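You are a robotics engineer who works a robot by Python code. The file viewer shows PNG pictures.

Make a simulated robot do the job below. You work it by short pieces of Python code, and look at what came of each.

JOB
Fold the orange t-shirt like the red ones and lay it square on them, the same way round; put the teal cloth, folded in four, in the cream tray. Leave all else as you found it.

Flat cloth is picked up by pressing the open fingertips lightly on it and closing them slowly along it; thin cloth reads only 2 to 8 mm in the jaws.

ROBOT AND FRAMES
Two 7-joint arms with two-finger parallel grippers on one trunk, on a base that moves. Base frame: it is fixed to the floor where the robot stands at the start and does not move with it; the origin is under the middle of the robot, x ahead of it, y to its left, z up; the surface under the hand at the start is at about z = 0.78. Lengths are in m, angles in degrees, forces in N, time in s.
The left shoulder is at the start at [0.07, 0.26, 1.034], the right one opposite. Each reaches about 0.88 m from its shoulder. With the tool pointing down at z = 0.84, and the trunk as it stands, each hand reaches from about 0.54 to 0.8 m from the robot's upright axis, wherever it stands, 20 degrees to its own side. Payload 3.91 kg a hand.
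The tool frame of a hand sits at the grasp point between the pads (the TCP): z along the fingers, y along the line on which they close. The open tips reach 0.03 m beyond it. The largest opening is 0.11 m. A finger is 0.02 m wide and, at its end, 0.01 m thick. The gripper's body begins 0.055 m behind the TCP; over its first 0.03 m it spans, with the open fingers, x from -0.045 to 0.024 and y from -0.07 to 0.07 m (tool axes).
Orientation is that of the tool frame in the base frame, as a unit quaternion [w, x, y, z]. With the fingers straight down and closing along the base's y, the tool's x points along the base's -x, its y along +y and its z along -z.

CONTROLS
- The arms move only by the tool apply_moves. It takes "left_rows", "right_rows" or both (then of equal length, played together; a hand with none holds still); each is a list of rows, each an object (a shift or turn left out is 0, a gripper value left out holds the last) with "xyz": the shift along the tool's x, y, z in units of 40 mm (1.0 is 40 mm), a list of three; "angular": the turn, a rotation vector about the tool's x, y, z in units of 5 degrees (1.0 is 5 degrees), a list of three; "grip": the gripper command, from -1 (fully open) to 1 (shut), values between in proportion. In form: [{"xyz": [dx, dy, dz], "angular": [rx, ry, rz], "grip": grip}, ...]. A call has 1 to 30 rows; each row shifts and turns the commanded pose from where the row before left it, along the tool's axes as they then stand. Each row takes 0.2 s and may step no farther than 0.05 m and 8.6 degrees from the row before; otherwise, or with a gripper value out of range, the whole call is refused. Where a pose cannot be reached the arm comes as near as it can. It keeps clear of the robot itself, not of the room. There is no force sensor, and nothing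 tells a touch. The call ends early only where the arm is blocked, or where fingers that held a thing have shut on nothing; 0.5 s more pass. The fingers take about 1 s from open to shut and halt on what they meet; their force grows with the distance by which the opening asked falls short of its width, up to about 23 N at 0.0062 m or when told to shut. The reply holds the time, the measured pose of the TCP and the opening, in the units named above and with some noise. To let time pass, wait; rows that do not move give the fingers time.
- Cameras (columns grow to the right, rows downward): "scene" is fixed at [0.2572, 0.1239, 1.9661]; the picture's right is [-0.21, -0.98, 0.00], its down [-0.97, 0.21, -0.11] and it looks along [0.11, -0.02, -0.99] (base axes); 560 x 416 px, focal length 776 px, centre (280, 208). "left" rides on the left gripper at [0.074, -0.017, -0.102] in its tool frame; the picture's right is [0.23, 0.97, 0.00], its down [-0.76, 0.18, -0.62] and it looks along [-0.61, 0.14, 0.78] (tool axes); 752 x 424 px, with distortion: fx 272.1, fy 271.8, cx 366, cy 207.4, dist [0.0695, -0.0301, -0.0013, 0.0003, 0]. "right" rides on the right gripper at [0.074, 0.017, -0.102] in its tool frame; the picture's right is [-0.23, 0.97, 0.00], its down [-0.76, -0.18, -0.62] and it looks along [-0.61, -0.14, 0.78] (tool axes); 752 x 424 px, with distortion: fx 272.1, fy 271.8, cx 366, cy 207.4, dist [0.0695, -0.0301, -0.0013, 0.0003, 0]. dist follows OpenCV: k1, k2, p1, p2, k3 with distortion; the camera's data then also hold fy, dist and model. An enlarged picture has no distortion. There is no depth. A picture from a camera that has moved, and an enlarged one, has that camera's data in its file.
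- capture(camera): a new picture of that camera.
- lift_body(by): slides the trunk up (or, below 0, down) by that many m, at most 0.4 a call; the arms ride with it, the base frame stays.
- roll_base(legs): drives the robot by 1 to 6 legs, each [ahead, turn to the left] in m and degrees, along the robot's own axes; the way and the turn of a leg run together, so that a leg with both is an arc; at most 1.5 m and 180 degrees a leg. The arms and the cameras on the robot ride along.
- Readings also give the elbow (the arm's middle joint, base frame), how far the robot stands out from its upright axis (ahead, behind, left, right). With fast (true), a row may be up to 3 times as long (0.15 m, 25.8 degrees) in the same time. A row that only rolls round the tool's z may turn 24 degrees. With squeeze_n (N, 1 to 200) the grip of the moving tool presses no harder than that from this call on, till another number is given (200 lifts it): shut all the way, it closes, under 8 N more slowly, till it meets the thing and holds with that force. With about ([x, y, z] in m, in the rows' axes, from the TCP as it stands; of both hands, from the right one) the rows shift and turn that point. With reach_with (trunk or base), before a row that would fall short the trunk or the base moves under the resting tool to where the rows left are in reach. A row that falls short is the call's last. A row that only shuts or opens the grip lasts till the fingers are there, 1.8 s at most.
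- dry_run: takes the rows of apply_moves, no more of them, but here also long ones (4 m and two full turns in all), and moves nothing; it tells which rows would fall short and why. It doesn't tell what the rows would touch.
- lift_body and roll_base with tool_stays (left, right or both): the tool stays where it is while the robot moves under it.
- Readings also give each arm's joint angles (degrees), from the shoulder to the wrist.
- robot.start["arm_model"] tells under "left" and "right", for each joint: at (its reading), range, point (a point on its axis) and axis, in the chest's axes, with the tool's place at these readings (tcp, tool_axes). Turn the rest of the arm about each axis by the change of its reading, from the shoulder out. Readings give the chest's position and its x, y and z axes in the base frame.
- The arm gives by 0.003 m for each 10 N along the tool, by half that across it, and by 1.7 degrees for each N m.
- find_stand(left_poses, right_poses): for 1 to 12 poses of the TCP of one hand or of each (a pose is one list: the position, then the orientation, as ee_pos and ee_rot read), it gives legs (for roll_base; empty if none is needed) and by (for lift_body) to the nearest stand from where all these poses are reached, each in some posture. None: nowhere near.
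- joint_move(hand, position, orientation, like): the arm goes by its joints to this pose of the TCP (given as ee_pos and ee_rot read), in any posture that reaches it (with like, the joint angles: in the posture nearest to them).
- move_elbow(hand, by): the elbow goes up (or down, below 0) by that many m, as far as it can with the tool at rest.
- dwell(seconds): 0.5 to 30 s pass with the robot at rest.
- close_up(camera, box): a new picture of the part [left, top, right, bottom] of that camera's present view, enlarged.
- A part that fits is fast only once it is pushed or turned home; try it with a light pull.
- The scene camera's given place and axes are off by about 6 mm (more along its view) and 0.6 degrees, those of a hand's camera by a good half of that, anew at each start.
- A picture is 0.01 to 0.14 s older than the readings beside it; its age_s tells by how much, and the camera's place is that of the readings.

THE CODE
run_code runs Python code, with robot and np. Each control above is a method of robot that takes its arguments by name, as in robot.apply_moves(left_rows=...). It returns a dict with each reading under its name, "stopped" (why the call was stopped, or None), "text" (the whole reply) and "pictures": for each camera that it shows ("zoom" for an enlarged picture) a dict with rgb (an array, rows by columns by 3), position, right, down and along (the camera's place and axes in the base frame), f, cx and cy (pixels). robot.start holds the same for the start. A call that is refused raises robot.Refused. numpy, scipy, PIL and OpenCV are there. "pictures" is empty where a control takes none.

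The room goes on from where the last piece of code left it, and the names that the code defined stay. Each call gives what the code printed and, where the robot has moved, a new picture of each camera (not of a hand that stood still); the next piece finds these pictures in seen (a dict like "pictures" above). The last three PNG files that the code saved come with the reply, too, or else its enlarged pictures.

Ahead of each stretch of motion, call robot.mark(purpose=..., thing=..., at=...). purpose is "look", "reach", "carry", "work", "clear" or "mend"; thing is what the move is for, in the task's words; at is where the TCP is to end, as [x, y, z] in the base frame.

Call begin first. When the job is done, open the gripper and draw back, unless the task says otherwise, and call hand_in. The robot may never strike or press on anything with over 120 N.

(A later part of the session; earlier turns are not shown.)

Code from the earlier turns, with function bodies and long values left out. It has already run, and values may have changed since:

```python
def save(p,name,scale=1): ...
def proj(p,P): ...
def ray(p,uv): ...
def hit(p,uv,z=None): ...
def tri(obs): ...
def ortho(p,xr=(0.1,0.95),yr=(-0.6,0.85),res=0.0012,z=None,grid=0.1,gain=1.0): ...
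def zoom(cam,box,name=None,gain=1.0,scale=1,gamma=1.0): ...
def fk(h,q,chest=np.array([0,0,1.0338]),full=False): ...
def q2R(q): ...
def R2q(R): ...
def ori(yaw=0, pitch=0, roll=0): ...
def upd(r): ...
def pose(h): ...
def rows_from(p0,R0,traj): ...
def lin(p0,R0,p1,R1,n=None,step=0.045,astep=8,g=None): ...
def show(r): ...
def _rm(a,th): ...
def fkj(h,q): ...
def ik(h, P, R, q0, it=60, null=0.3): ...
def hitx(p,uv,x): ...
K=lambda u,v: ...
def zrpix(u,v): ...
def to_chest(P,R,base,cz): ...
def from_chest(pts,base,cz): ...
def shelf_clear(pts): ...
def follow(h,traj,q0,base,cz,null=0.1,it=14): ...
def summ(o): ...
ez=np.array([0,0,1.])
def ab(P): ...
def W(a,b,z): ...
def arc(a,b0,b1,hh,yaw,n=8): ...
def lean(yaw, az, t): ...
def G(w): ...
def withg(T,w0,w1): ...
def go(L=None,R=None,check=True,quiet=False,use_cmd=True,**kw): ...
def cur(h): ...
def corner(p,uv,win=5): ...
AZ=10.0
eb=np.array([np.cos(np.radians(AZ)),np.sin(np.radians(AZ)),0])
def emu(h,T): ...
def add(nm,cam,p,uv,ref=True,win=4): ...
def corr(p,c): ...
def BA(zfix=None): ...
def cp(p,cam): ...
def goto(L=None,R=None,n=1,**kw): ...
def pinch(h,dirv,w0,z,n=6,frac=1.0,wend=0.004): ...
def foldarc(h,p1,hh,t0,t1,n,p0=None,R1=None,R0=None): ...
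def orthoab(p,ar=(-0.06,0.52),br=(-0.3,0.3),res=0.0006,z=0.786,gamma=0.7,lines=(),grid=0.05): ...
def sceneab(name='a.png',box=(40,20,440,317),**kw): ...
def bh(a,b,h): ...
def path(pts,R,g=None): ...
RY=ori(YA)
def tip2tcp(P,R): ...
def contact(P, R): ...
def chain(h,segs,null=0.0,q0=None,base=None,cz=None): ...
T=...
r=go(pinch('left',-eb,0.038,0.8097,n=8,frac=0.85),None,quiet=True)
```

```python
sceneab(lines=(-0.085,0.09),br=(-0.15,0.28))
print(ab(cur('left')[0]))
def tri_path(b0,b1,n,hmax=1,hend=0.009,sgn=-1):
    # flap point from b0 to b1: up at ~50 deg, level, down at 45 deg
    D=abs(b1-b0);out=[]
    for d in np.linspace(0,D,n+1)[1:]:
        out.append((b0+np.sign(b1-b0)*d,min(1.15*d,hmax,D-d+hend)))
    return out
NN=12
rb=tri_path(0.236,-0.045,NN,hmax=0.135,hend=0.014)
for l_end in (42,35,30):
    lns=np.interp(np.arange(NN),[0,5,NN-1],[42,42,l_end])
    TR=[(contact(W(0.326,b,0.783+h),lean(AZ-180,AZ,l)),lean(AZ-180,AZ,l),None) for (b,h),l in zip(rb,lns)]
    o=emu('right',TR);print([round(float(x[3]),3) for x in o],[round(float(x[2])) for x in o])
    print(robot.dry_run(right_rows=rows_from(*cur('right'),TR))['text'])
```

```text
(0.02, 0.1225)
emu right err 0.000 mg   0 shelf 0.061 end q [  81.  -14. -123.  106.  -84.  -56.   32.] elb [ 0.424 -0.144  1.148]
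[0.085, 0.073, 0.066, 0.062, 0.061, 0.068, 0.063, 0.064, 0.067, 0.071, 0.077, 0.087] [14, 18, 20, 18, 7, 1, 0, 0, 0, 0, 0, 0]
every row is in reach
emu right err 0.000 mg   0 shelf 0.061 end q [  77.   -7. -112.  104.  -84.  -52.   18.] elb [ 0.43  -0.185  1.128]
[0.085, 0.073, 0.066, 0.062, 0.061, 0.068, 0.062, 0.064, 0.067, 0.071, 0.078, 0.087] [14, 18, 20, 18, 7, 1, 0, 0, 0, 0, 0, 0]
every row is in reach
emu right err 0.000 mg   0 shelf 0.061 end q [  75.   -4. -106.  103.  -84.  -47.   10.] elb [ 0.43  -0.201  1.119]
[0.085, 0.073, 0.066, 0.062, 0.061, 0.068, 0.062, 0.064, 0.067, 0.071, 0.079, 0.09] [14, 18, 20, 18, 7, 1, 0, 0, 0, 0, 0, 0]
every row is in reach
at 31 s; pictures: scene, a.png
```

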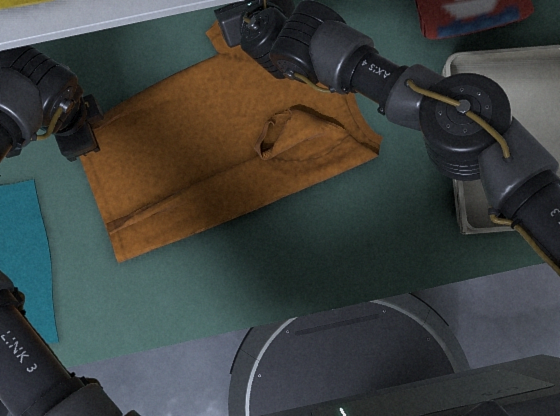

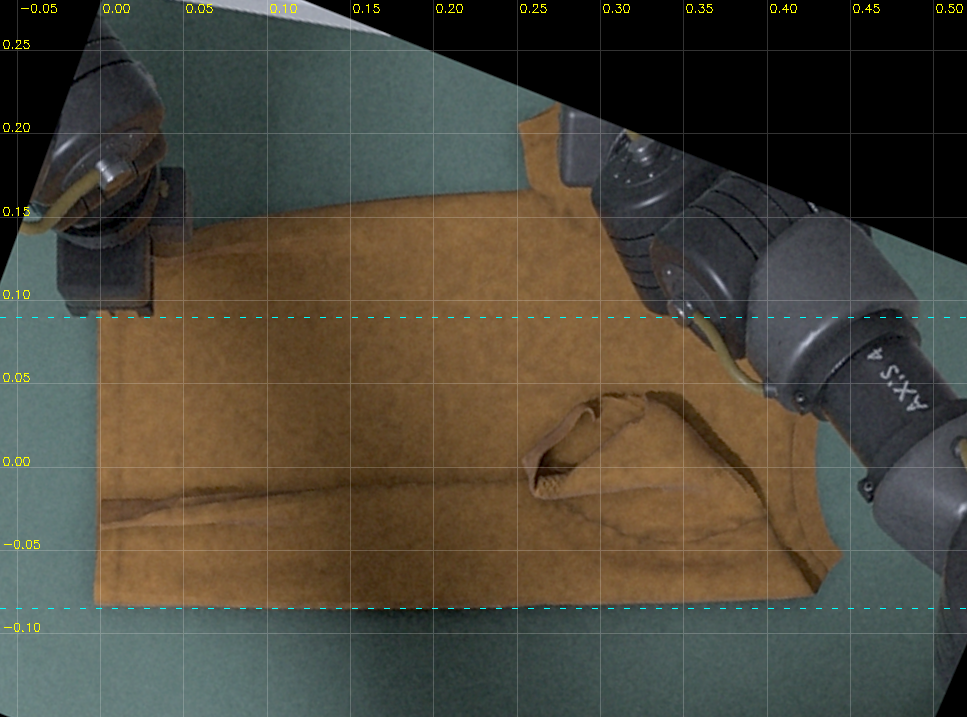

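```python
rb=tri_path(0.236,-0.026,NN,hmax=0.135,hend=0.02)
lns=np.interp(np.arange(NN),[0,4,NN-1],[42,42,32])
TR=[(contact(W(0.326,b,0.783+h),lean(AZ-180,AZ,l)),lean(AZ-180,AZ,l),None) for (b,h),l in zip(rb,lns)]
lb=[(0.121,0.006),(0.117,0.012),(0.112,0.018),(0.107,0.023),(0.101,0.027),(0.094,0.030),(0.088,0.031),(0.083,0.027),(0.078,0.022),(0.073,0.017),(0.069,0.013),(0.065,0.009)]
TL=[(bh(0.02,b,h),RY,None) for b,h in lb]
emu('left',TL);o=emu('right',TR)
if min(x[3] for x in o)>0.02:
    robot.mark(purpose='work',thing='orange t-shirt: fold the far side in',at=TR[-1][0].tolist())
    r=go(TL,TR)
    sceneab(lines=(-0.083,0.091),br=(-0.15,0.22))
    zoom('left',[290,70,450,190],'c.png',gamma=0.7)
```

```text
emu left err 0.000 mg  23 shelf 0.052 end q [  90.   41. -121.   94.  -60.   -2.   63.] elb [0.373 0.489 1.208]
emu right err 0.000 mg   0 shelf 0.061 end q [  74.   -3. -103.  100.  -84.  -50.    6.] elb [ 0.43  -0.208  1.113]
left pos [0.5126 0.3444 0.8228] err mm [-0.9 -0.2  0.8] deg 0.1 w 0.0038
right pos [0.4686 0.0275 0.8346] err mm [-0.3  1.5  1.4] deg 0.3 w 0.0029
   left q [89.7, 41.1, -120.1, 94.2, -60.0, -2.3, 62.4] elb [0.373, 0.489, 1.208]
   right q [84.4, -8.3, -117.8, 102.0, -71.3, -42.6, 12.3] elb [0.437, -0.179, 1.175]
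   base [0.0003, 0.0005, 0.0] chest [-0.0, 0.0004, 1.2253] t 34.2
at 35 s; pictures: scene, right, left, a.png, c.png
```

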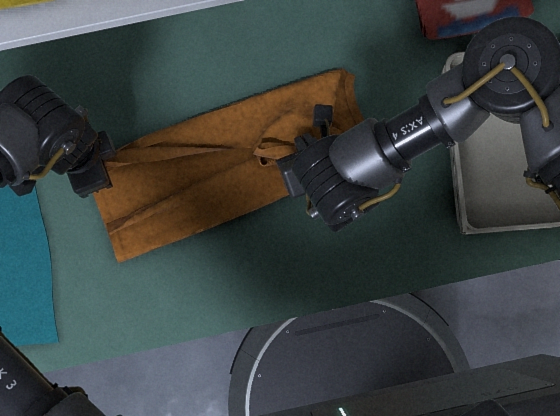

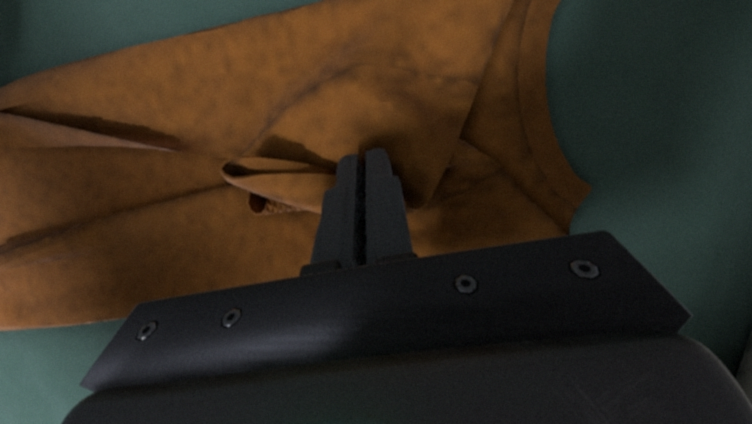

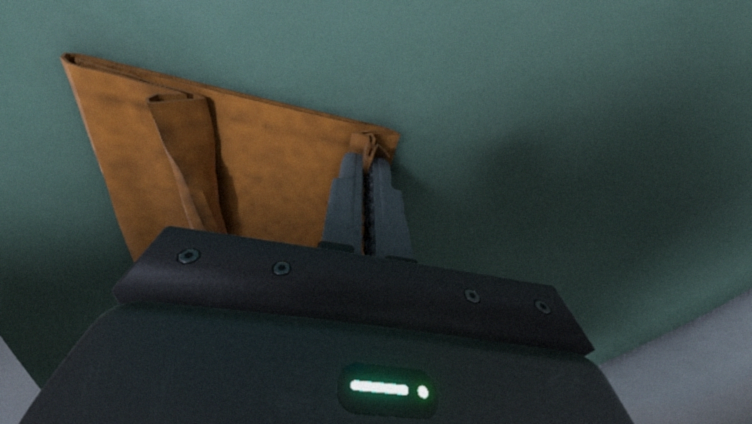

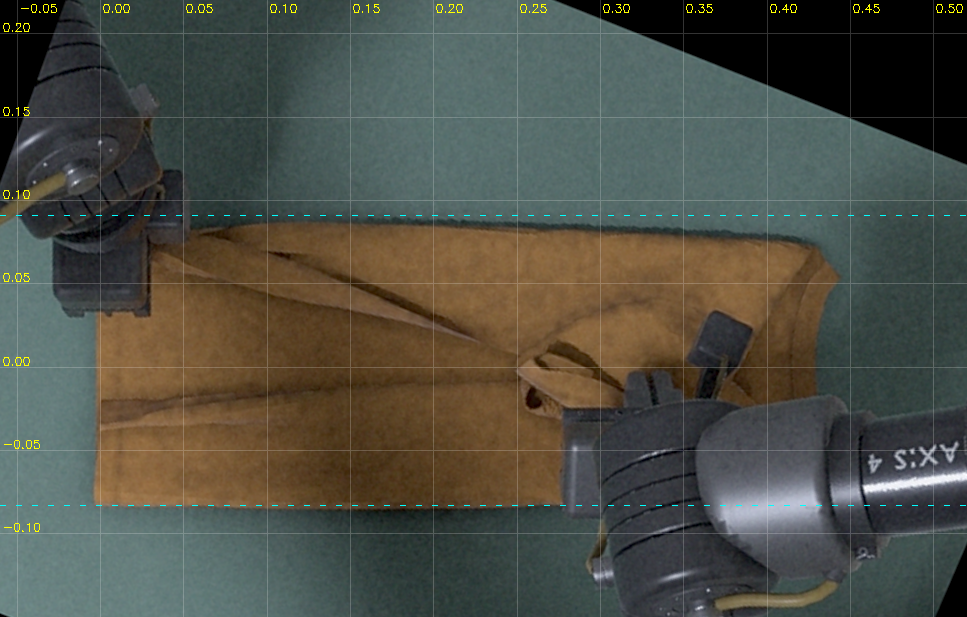

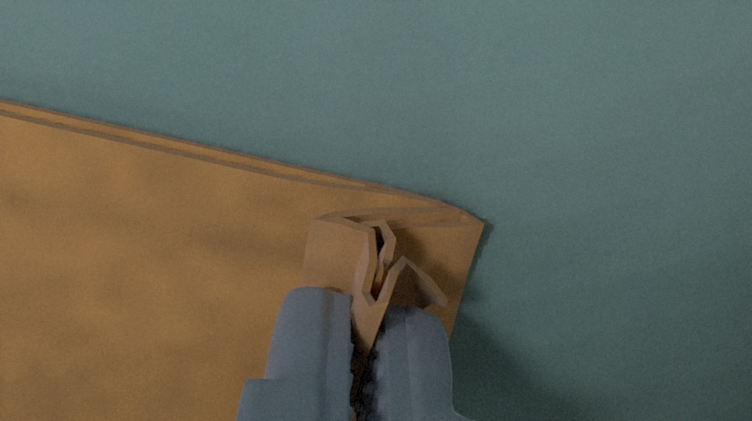

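```python
R32=lean(AZ-180,AZ,32)
lb=[(0.060,0.008,0.012),(0.053,0.007,0.026),(0.043,0.0065,0.028),(0.033,0.006,0.028),(0.023,0.006,0.028),(0.013,0.006,0.028)]
rb=[(-0.036,0.017,None),(-0.046,0.014,None),(-0.046,0.014,0.015),(-0.046,0.014,0.03),(-0.05,0.028,0.034),(-0.055,0.05,0.036)]
TL=[(bh(0.02,b,h),RY,G(w)) for b,h,w in lb];TR=[(contact(W(0.326,b,0.783+h),R32),R32,None if w is None else G(w)) for b,h,w in rb]
robot.mark(purpose='work',thing='orange t-shirt: lay the far flap flat',at=TL[-1][0].tolist())
r=go(TL,TR)
sceneab(lines=(-0.083,0.091),br=(-0.15,0.22))
zoom('left',[250,70,500,200],'c.png',gamma=0.7)
```

```text
left pos [0.4621 0.3349 0.8196] err mm [-0.2 -0.7  0.6] deg 0.3 w 0.0281
right pos [0.4406 0.0213 0.8638] err mm [0.3 0.3 0.6] deg 0.6 w 0.0367
   left q [90.2, 44.2, -122.0, 106.2, -59.3, -8.3, 69.5] elb [0.36, 0.505, 1.209]
   right q [91.5, -12.5, -121.0, 111.4, -74.3, -39.5, 27.0] elb [0.434, -0.152, 1.218]
   base [0.0003, 0.0005, 0.0] chest [0.0008, -0.0, 1.2245] t 36.4
at 37 s; pictures: scene, right, left, a.png, c.png
```

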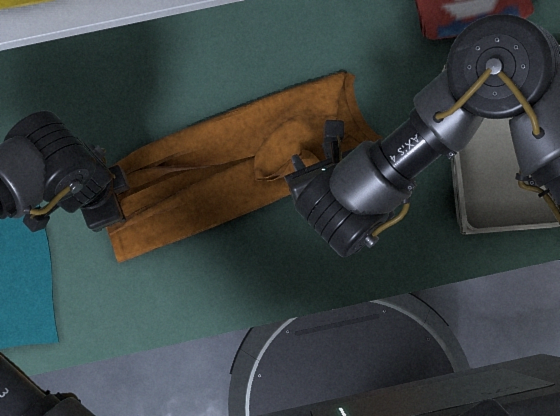

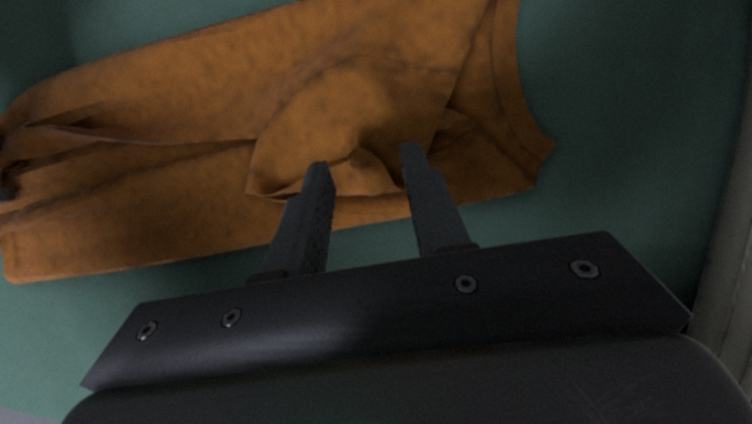

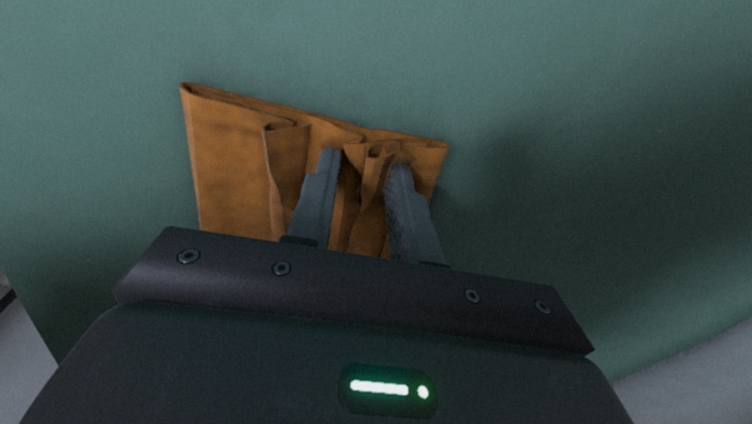

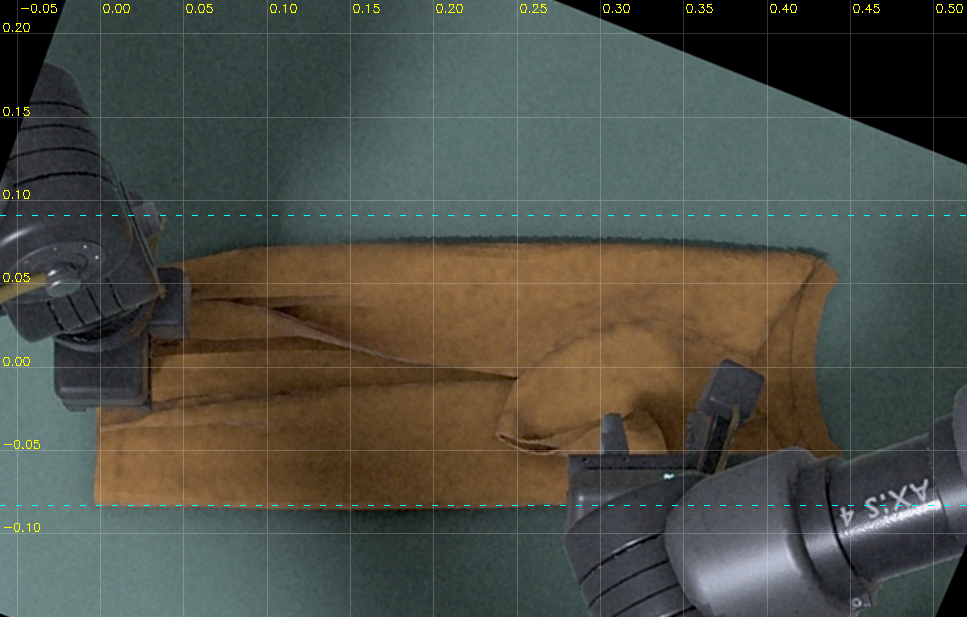

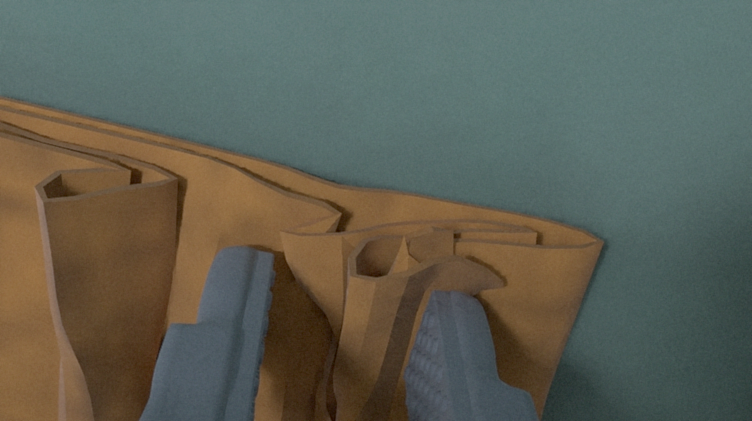

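```python
zoom('left',[310,110,470,270],'a.png',gamma=0.6,scale=1.5)
z=zoom('right',[200,80,480,240],'b.png',gamma=0.55)
save(orthoab(cp(z,'right'),ar=(0.2,0.45),br=(-0.1,0.1),res=0.0003,z=0.797,grid=0.02,gamma=0.55),'c.png')
print(cur('left')[0],ab(cur('left')[0]))
```

```text
[0.46227546 0.33556127 0.819     ] (0.02, 0.013)
at 37 s; pictures: a.png, b.png, c.png
```

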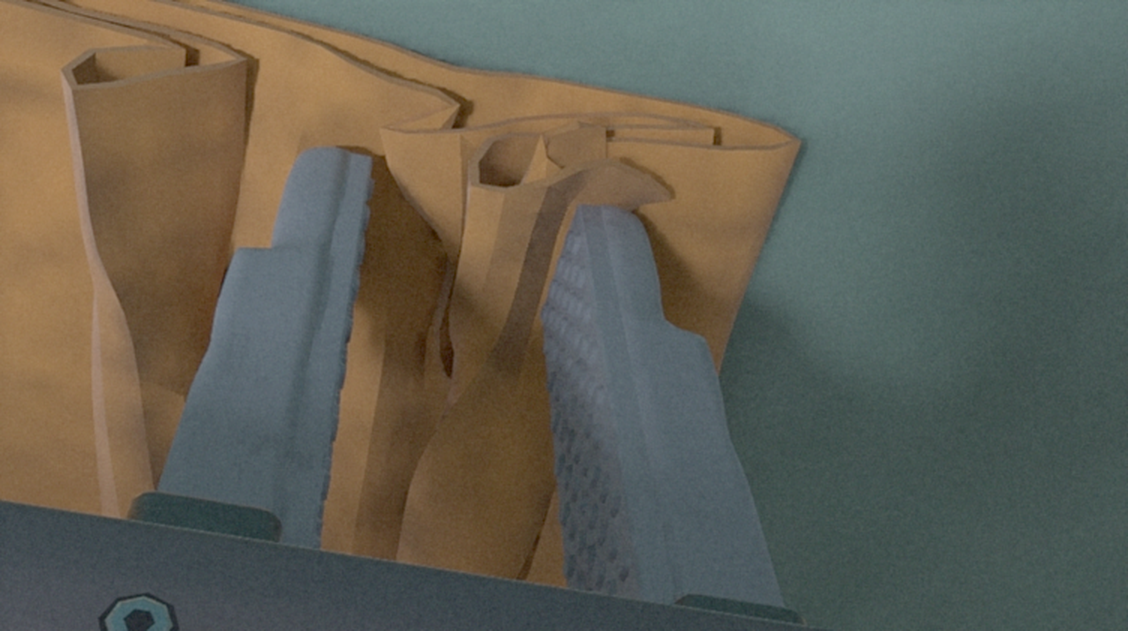

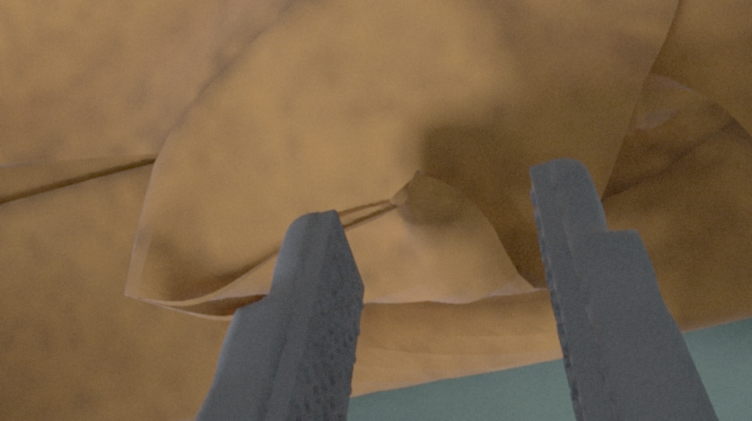

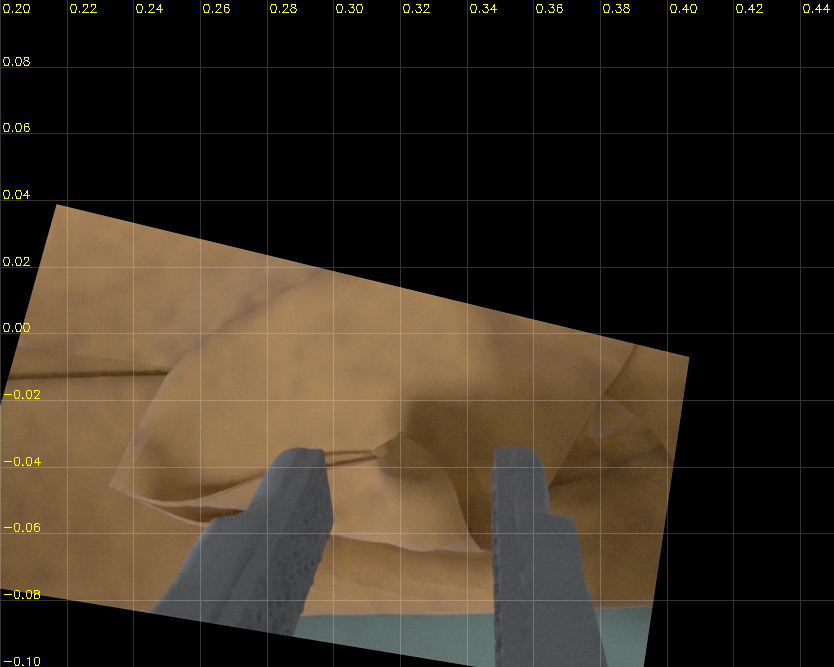

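```python
robot.mark(purpose='mend',thing='orange t-shirt: take the far flap again',at=bh(0.02,0.019,0.0075).tolist())
lb=[(0.013,0.007,0.028),(0.013,0.0075,0.028),(0.014,0.0075,0.024),(0.016,0.0075,0.018),(0.018,0.0075,0.012),(0.019,0.0075,0.005),(0.019,0.0075,0),(0.019,0.0075,0)]
rb=[(-0.056,0.030,0.038),(-0.056,0.014,0.038),(-0.056,0.010,0.038),(-0.056,0.010,0.029),(-0.056,0.010,0.02),(-0.056,0.010,0.01),(-0.056,0.010,0),(-0.056,0.010,0)]
TL=[(bh(0.02,b,h),RY,G(w)) for b,h,w in lb];TR=[(contact(W(0.32,b,0.783+h),R32),R32,G(w)) for b,h,w in rb]
r=go(TL,TR,quiet=True)
zoom('left',[290,90,470,230],'a.png',gamma=0.6);zoom('right',[260,100,460,240],'b.png',gamma=0.55)
```

```text
left pos [0.4679 0.3365 0.8212] err mm [-0.3 -0.1  0.7] deg 0.1 w 0.0036
right pos [0.4383 0.0277 0.8243] err mm [0.  1.  1.1] deg 0.4 w 0.004
at 40 s; pictures: scene, right, left, a.png, b.png
```

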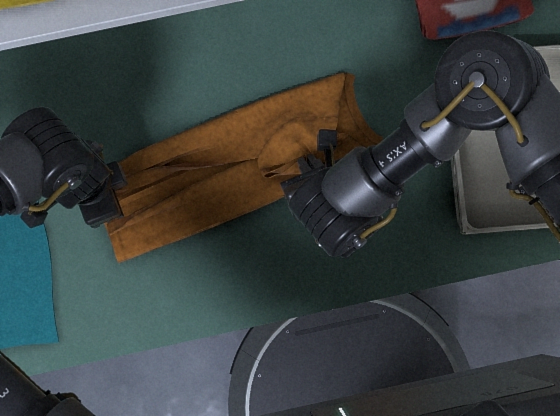

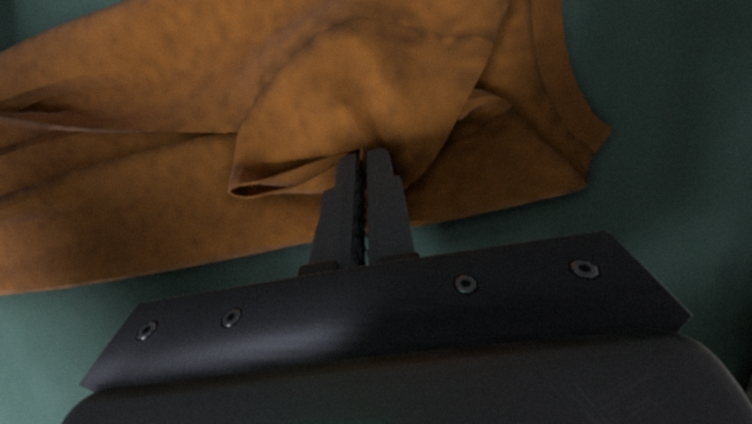

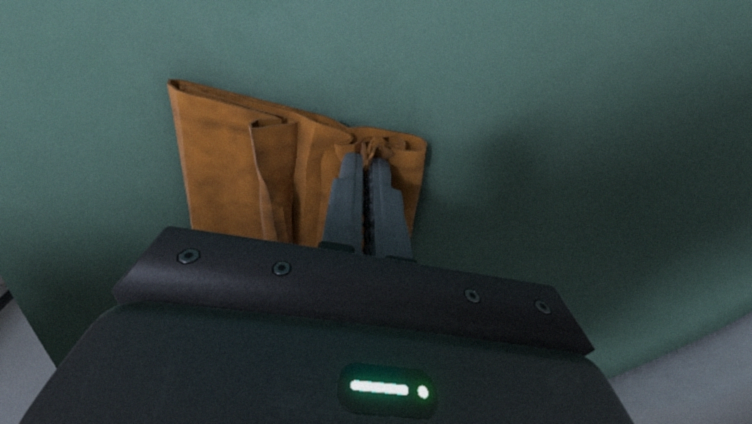

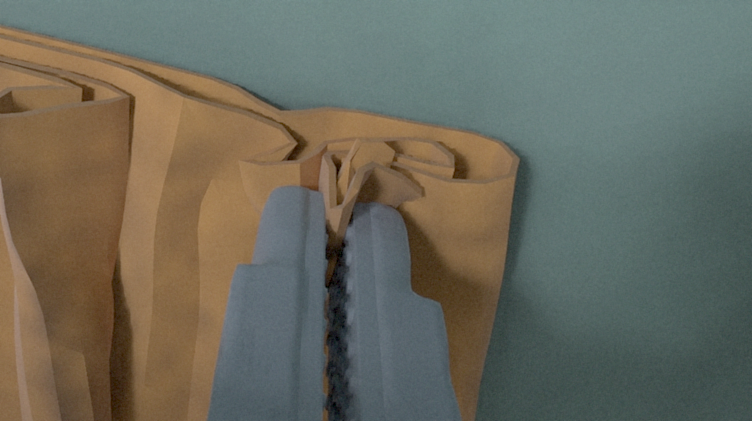

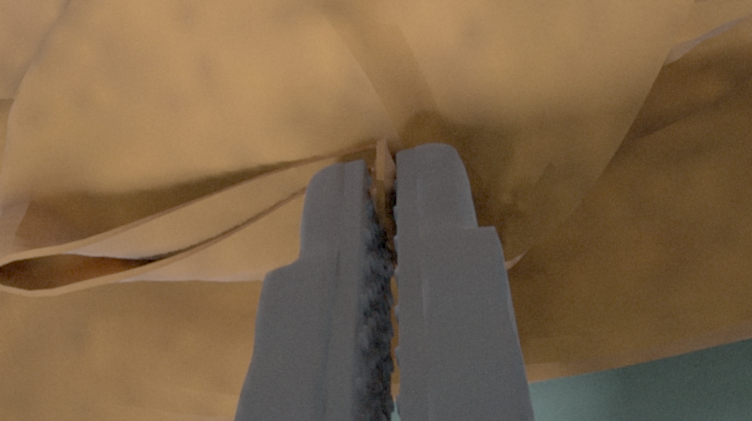

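```python
lb=[(0.021,0.016),(0.028,0.03),(0.04,0.044),(0.055,0.056),(0.07,0.055),(0.088,0.04),(0.104,0.025),(0.117,0.013),(0.126,0.005)]
rb=[(-0.05,0.035),(-0.032,0.07),(-0.005,0.105),(0.028,0.132),(0.065,0.15),(0.10,0.128),(0.13,0.10),(0.155,0.076),(0.172,0.06)]
lns=np.linspace(33,42,9);As=np.linspace(0.321,0.329,9)
TL=[(bh(0.02,b,h),RY,None) for b,h in lb];TR=[(contact(W(a,b,0.783+h),lean(AZ-180,AZ,l)),lean(AZ-180,AZ,l),None) for (b,h),l,a in zip(rb,lns,As)]
emu('left',TL);o=emu('right',TR);print([round(float(x[3]),3) for x in o])
if min(x[3] for x in o)>0.025:
    robot.mark(purpose='mend',thing='orange t-shirt: open the far flap out',at=TL[-1][0].tolist())
    r=go(TL,TR)
    sceneab(lines=(-0.083,0.091),br=(-0.15,0.22))
    zoom('left',[200,60,480,220],'c.png',gamma=0.7)
```

```text
emu left err 0.000 mg  21 shelf 0.052 end q [  89.   35. -122.   77.  -58.    6.   54.] elb [0.396 0.454 1.204]
emu right err 0.000 mg  10 shelf 0.042 end q [  89.   -9. -122.   69.  -45.  -30.  -21.] elb [ 0.439 -0.172  1.198]
[0.074, 0.071, 0.07, 0.069, 0.067, 0.049, 0.042, 0.042, 0.047]
left pos [0.5731 0.3549 0.8183] err mm [-0.5 -0.3  0.3] deg 0.1 w 0.0036
right pos [0.659  0.057  0.8741] err mm [-0.3  0.5  2.8] deg 0.4 w 0.004
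   left q [88.9, 34.9, -121.2, 76.9, -58.8, 6.0, 53.8] elb [0.395, 0.455, 1.202]
   right q [88.6, -9.1, -121.8, 69.3, -45.0, -30.6, -21.7] elb [0.439, -0.174, 1.199]
   base [0.0003, 0.0005, 0.0] chest [0.0, 0.0002, 1.2245] t 44.6
at 45 s; pictures: scene, right, left, a.png, c.png
```

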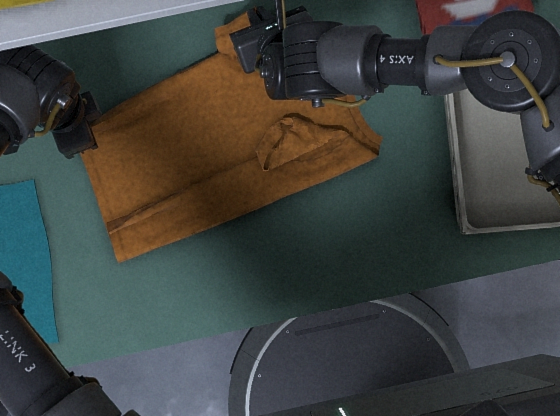

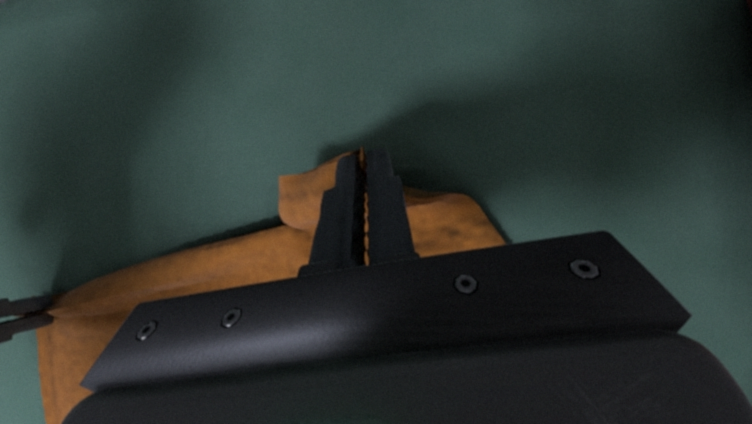

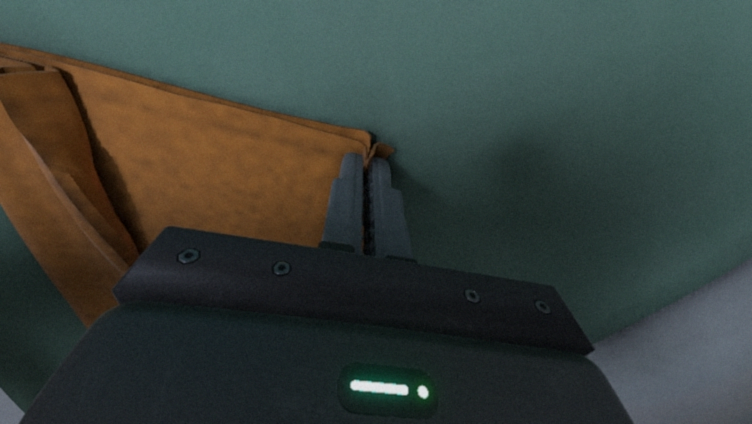

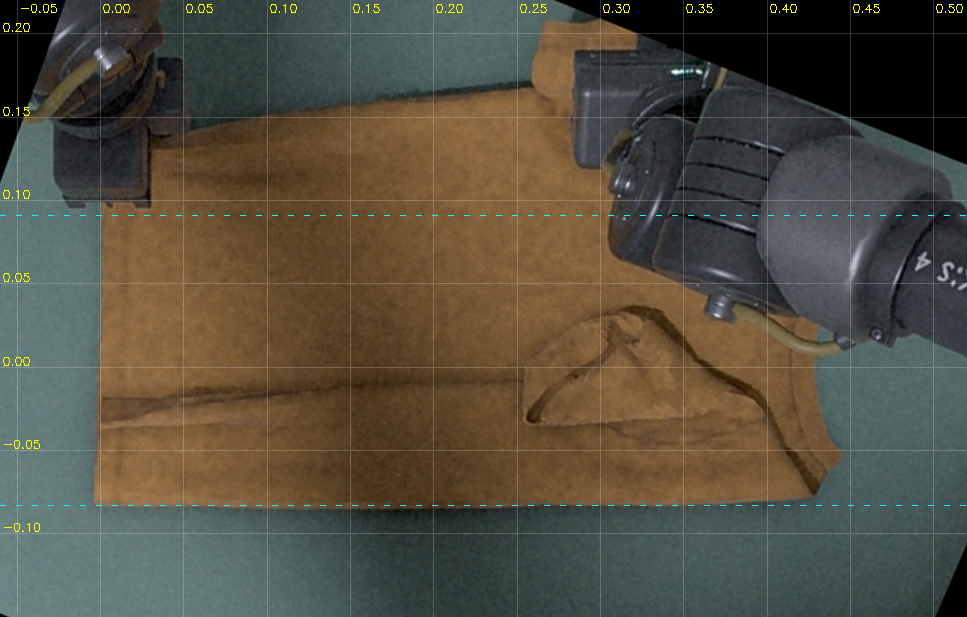

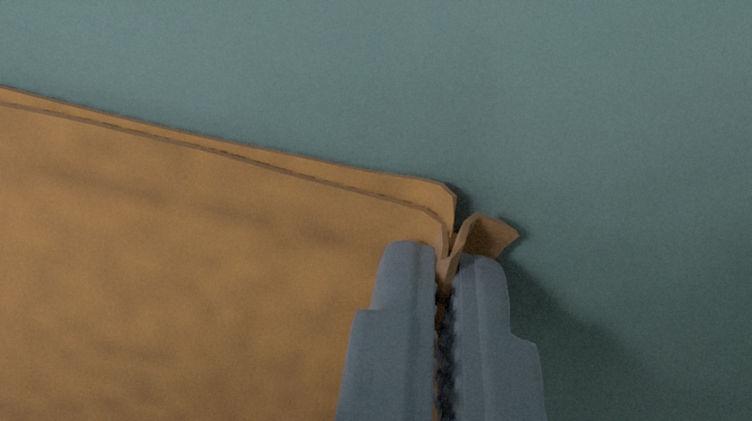

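```python
RDg=ori(-125)
T=[(bh(0.02,0.125,-0.0015),RY,None),(bh(0.02,0.129,-0.0015),RY,G(0.012)),(bh(0.02,0.134,-0.0015),RY,G(0.022)),(bh(0.02,0.139,-0.0015),RY,G(0.032)),(bh(0.02,0.141,-0.001),RY,G(0.036)),(bh(0.02,0.141,0.010),RY,G(0.036)),(bh(0.018,0.143,0.016),ori(-100),G(0.036)),(bh(0.018,0.143,0.016),ori(-122),G(0.036)),(bh(0.014,0.146,0.016),RDg,G(0.036))]
T=[(bh(0.02,0.125,-0.0015),RY,None),(bh(0.02,0.129,-0.0015),RY,G(0.012)),(bh(0.02,0.134,-0.0015),RY,G(0.022)),(bh(0.02,0.139,-0.0015),RY,G(0.032)),(bh(0.02,0.141,-0.001),RY,G(0.036)),(bh(0.02,0.141,0.010),RY,G(0.036))]
T+=lin(T[-1][0],RY,bh(0.014,0.146,0.018),RDg,n=6,g=G(0.036))
o=emu('left',T)
robot.mark(purpose='mend',thing='orange t-shirt: take the far hem corner by its tip',at=T[-1][0].tolist())
r=go(T,None,quiet=True)
z=zoom('left',[260,60,480,230],'a.png',gamma=0.7)
save(orthoab(cp(z,'left'),ar=(-0.04,0.08),br=(0.08,0.2),res=0.0002,z=0.784,grid=0.01),'b.png')
```

```text
emu left err 0.000 mg  15 shelf 0.030 end q [  94.   32. -132.   74.  -52.   14.   11.] elb [0.405 0.439 1.227]
left pos [0.5921 0.3643 0.831 ] err mm [-0.1 -0.3 -0. ] deg 0.3 w 0.0357
at 48 s; pictures: scene, left, a.png, b.png
```

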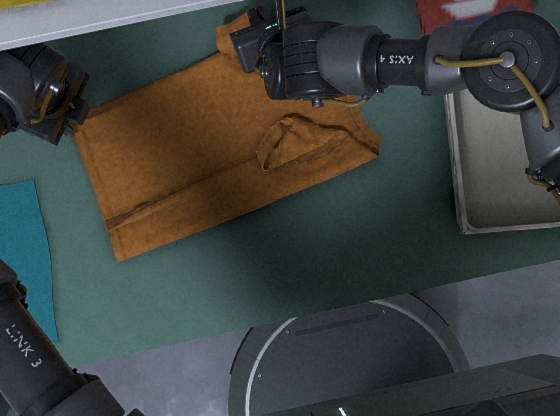

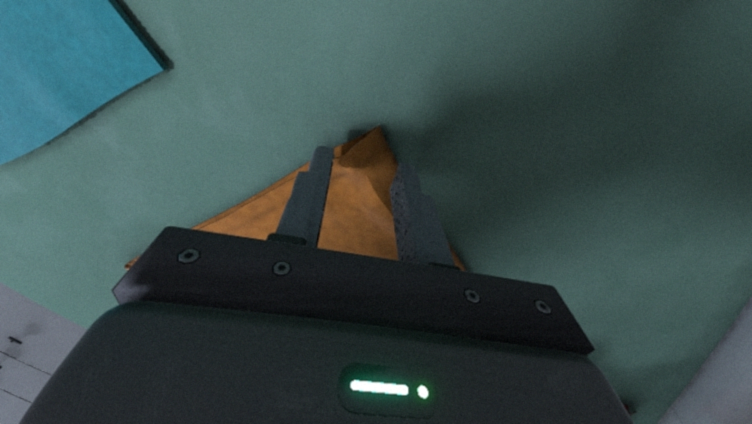

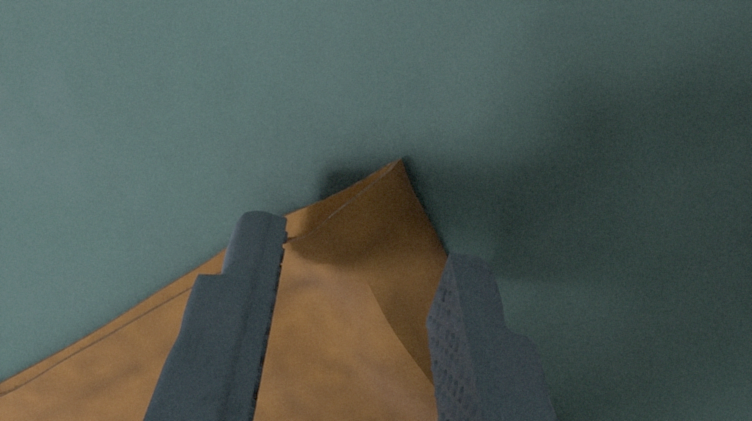

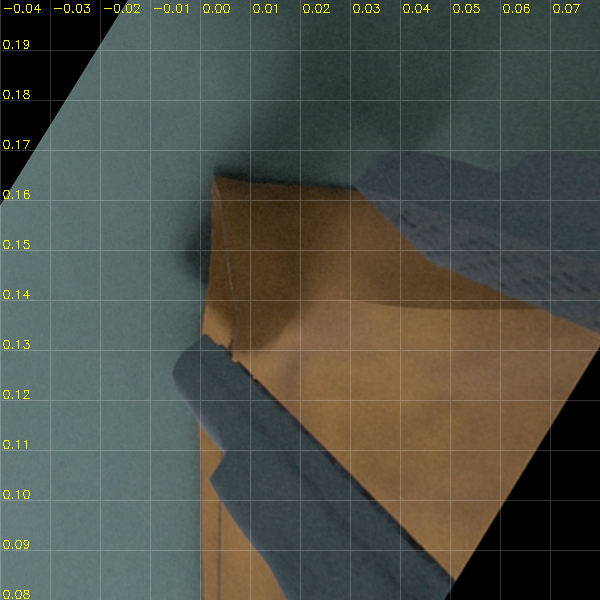

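```python
pc=W(0.0185,0.1485,0.8098)
T=[(pc+ez*0.008,RDg,G(0.036)),(pc,RDg,G(0.036)),(pc,RDg,G(0.036))]+[(pc,RDg,G(w)) for w in (0.031,0.026,0.021,0.016,0.011,0.005,0,0)]
r=go(T,None,quiet=True)
z=zoom('left',[260,60,480,230],'a.png',gamma=0.7)
```

```text
left pos [0.5944 0.3605 0.8123] err mm [-1.1 -0.1  2.5] deg 0.4 w 0.0025
at 52 s; pictures: scene, left, a.png
```

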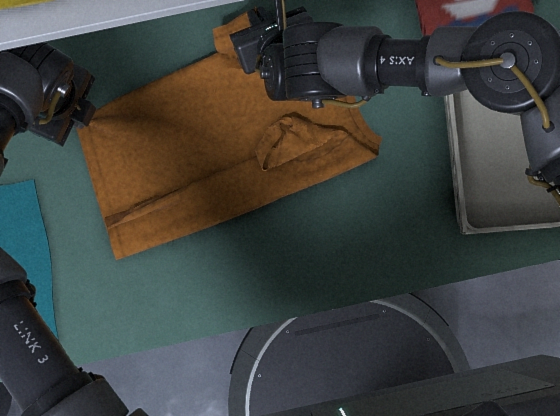

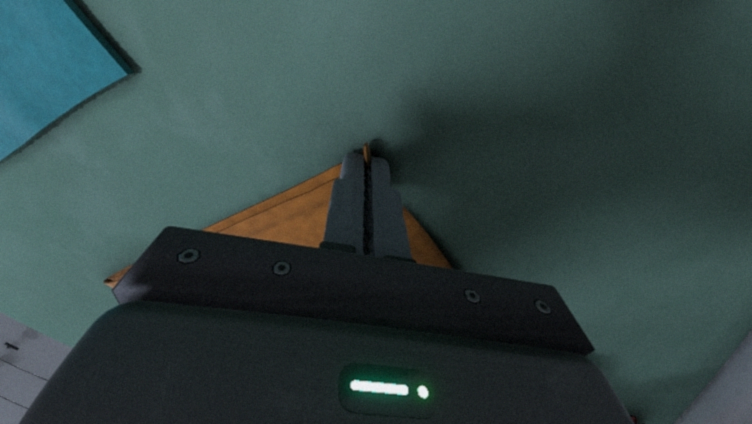

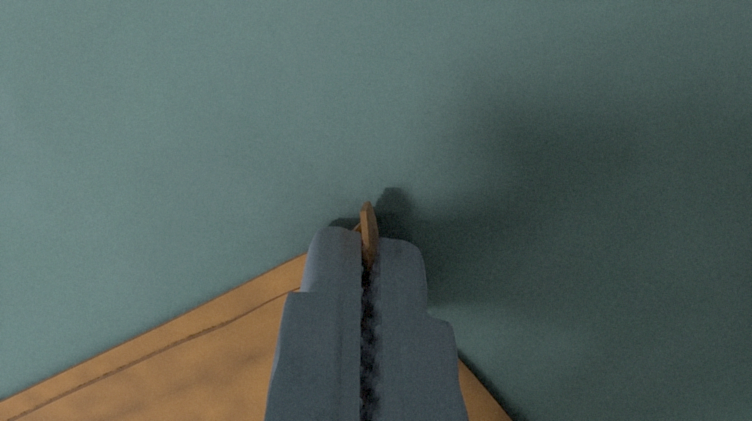

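```python
lb=[(0.146,0.008),(0.139,0.017),(0.130,0.026),(0.120,0.034),(0.110,0.041),(0.100,0.044),(0.090,0.036),(0.080,0.026),(0.071,0.017),(0.064,0.009)]
rb=[(0.16,0.07),(0.143,0.086),(0.123,0.105),(0.103,0.122),(0.083,0.110),(0.062,0.089),(0.042,0.069),(0.022,0.049),(0.005,0.032),(-0.008,0.019)]
lns=np.linspace(42,33,10);As=np.linspace(0.330,0.343,10)
TL=[(bh(0.0175,b,h),RDg,None) for b,h in lb];TR=[(contact(W(a,b,0.783+h),lean(AZ-180,AZ,l)),lean(AZ-180,AZ,l),None) for (b,h),l,a in zip(rb,lns,As)]
o1=emu('left',TL);o=emu('right',TR);print([round(float(x[3]),3) for x in o])
if min(x[3] for x in o+o1)>0.025:
    robot.mark(purpose='mend',thing='orange t-shirt: fold the far side in again',at=TR[-1][0].tolist())
    r=go(TL,TR)
    sceneab(lines=(-0.083,0.091),br=(-0.15,0.22))
    z=zoom('left',[160,60,480,240],'c.png',gamma=0.7)
    save(orthoab(cp(z,'left'),ar=(-0.04,0.12),br=(-0.1,0.12),res=0.0004,z=0.785,grid=0.02),'b.png')
```

```text
emu left err 0.000 mg  21 shelf 0.036 end q [  92.   41. -124.   95.  -57.   -1.   18.] elb [0.374 0.487 1.216]
emu right err 0.000 mg  15 shelf 0.043 end q [  86.   -6. -120.  102.  -66.  -42.    8.] elb [ 0.442 -0.196  1.182]
[0.045, 0.043, 0.044, 0.048, 0.056, 0.062, 0.062, 0.063, 0.064, 0.065]
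left pos [0.511  0.3464 0.8222] err mm [-1.1 -0.5  0.2] deg 0.3 w 0.0025
right pos [0.4889 0.0135 0.8337] err mm [-0.1  1.2  1.6] deg 0.5 w 0.004
   left q [91.3, 41.1, -122.9, 95.0, -57.8, -1.7, 17.9] elb [0.373, 0.489, 1.214]
   right q [85.9, -5.6, -119.8, 101.8, -66.1, -43.0, 7.8] elb [0.442, -0.197, 1.182]
   base [0.0003, 0.0005, 0.0] chest [0.0003, 0.0002, 1.224] t 54.7
at 56 s; pictures: scene, right, left, a.png, c.png, b.png
```

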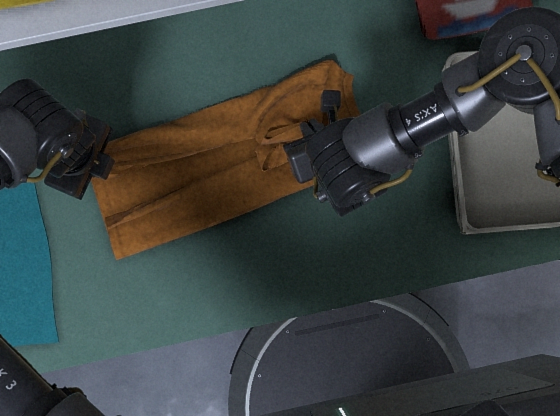

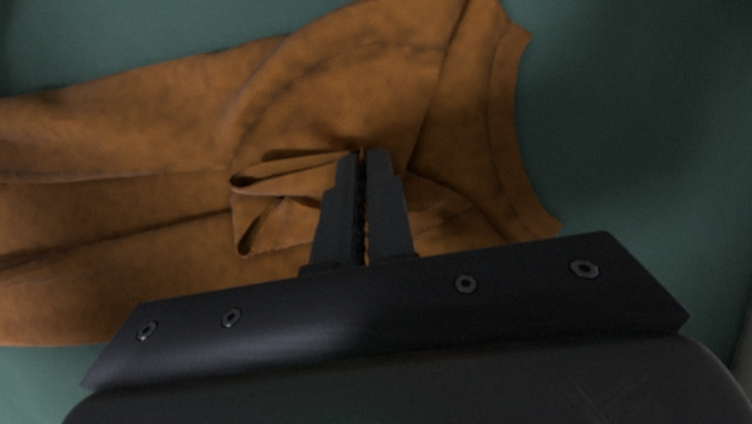

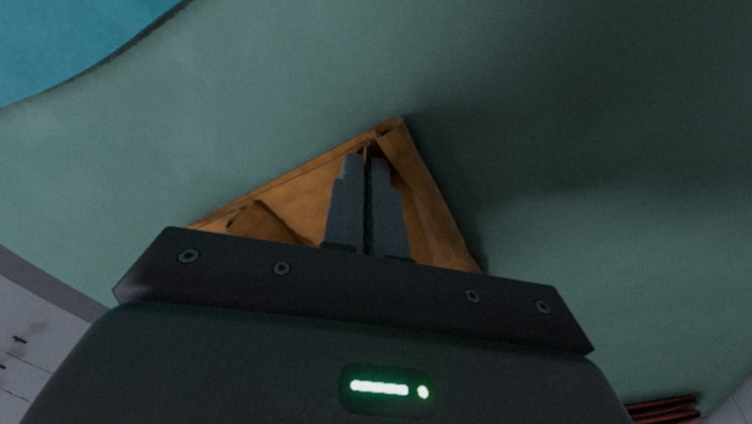

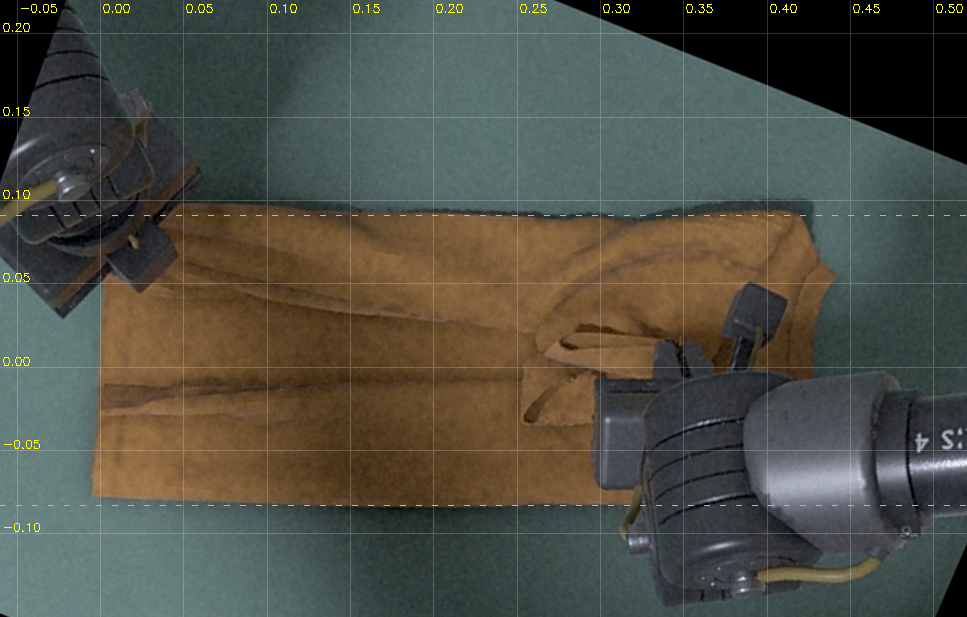

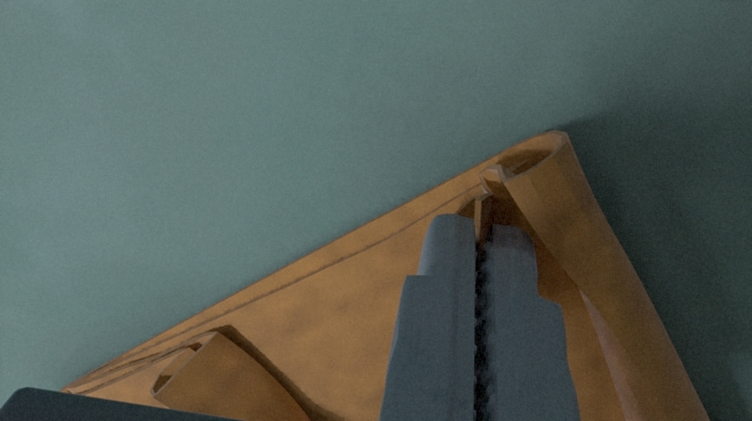

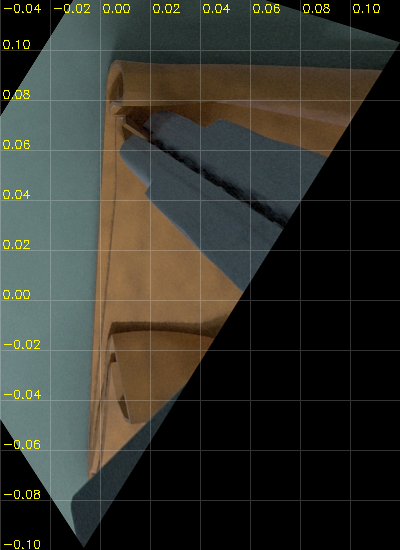

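```python
R33=lean(AZ-180,AZ,33)
TL=[(bh(0.016,b,h),RDg,None) for b,h in [(0.056,0.009),(0.048,0.008),(0.043,0.007)]]
TR=[(contact(W(0.343,b,0.783+h),R33),R33,None) for b,h in [(-0.011,0.018),(-0.014,0.017),(-0.016,0.016)]]
r=go(TL,TR,quiet=True)
sceneab(lines=(-0.083,0.091),br=(-0.15,0.22))
z=zoom('left',[160,60,500,260],'c.png',gamma=0.7)
```

```text
left pos [0.4906 0.3449 0.8198] err mm [-0.5  0.2 -0.2] deg 0.3 w 0.0025
right pos [0.4812 0.0121 0.8311] err mm [0.1 1.2 2. ] deg 0.5 w 0.004
at 57 s; pictures: scene, right, left, a.png, c.png
```

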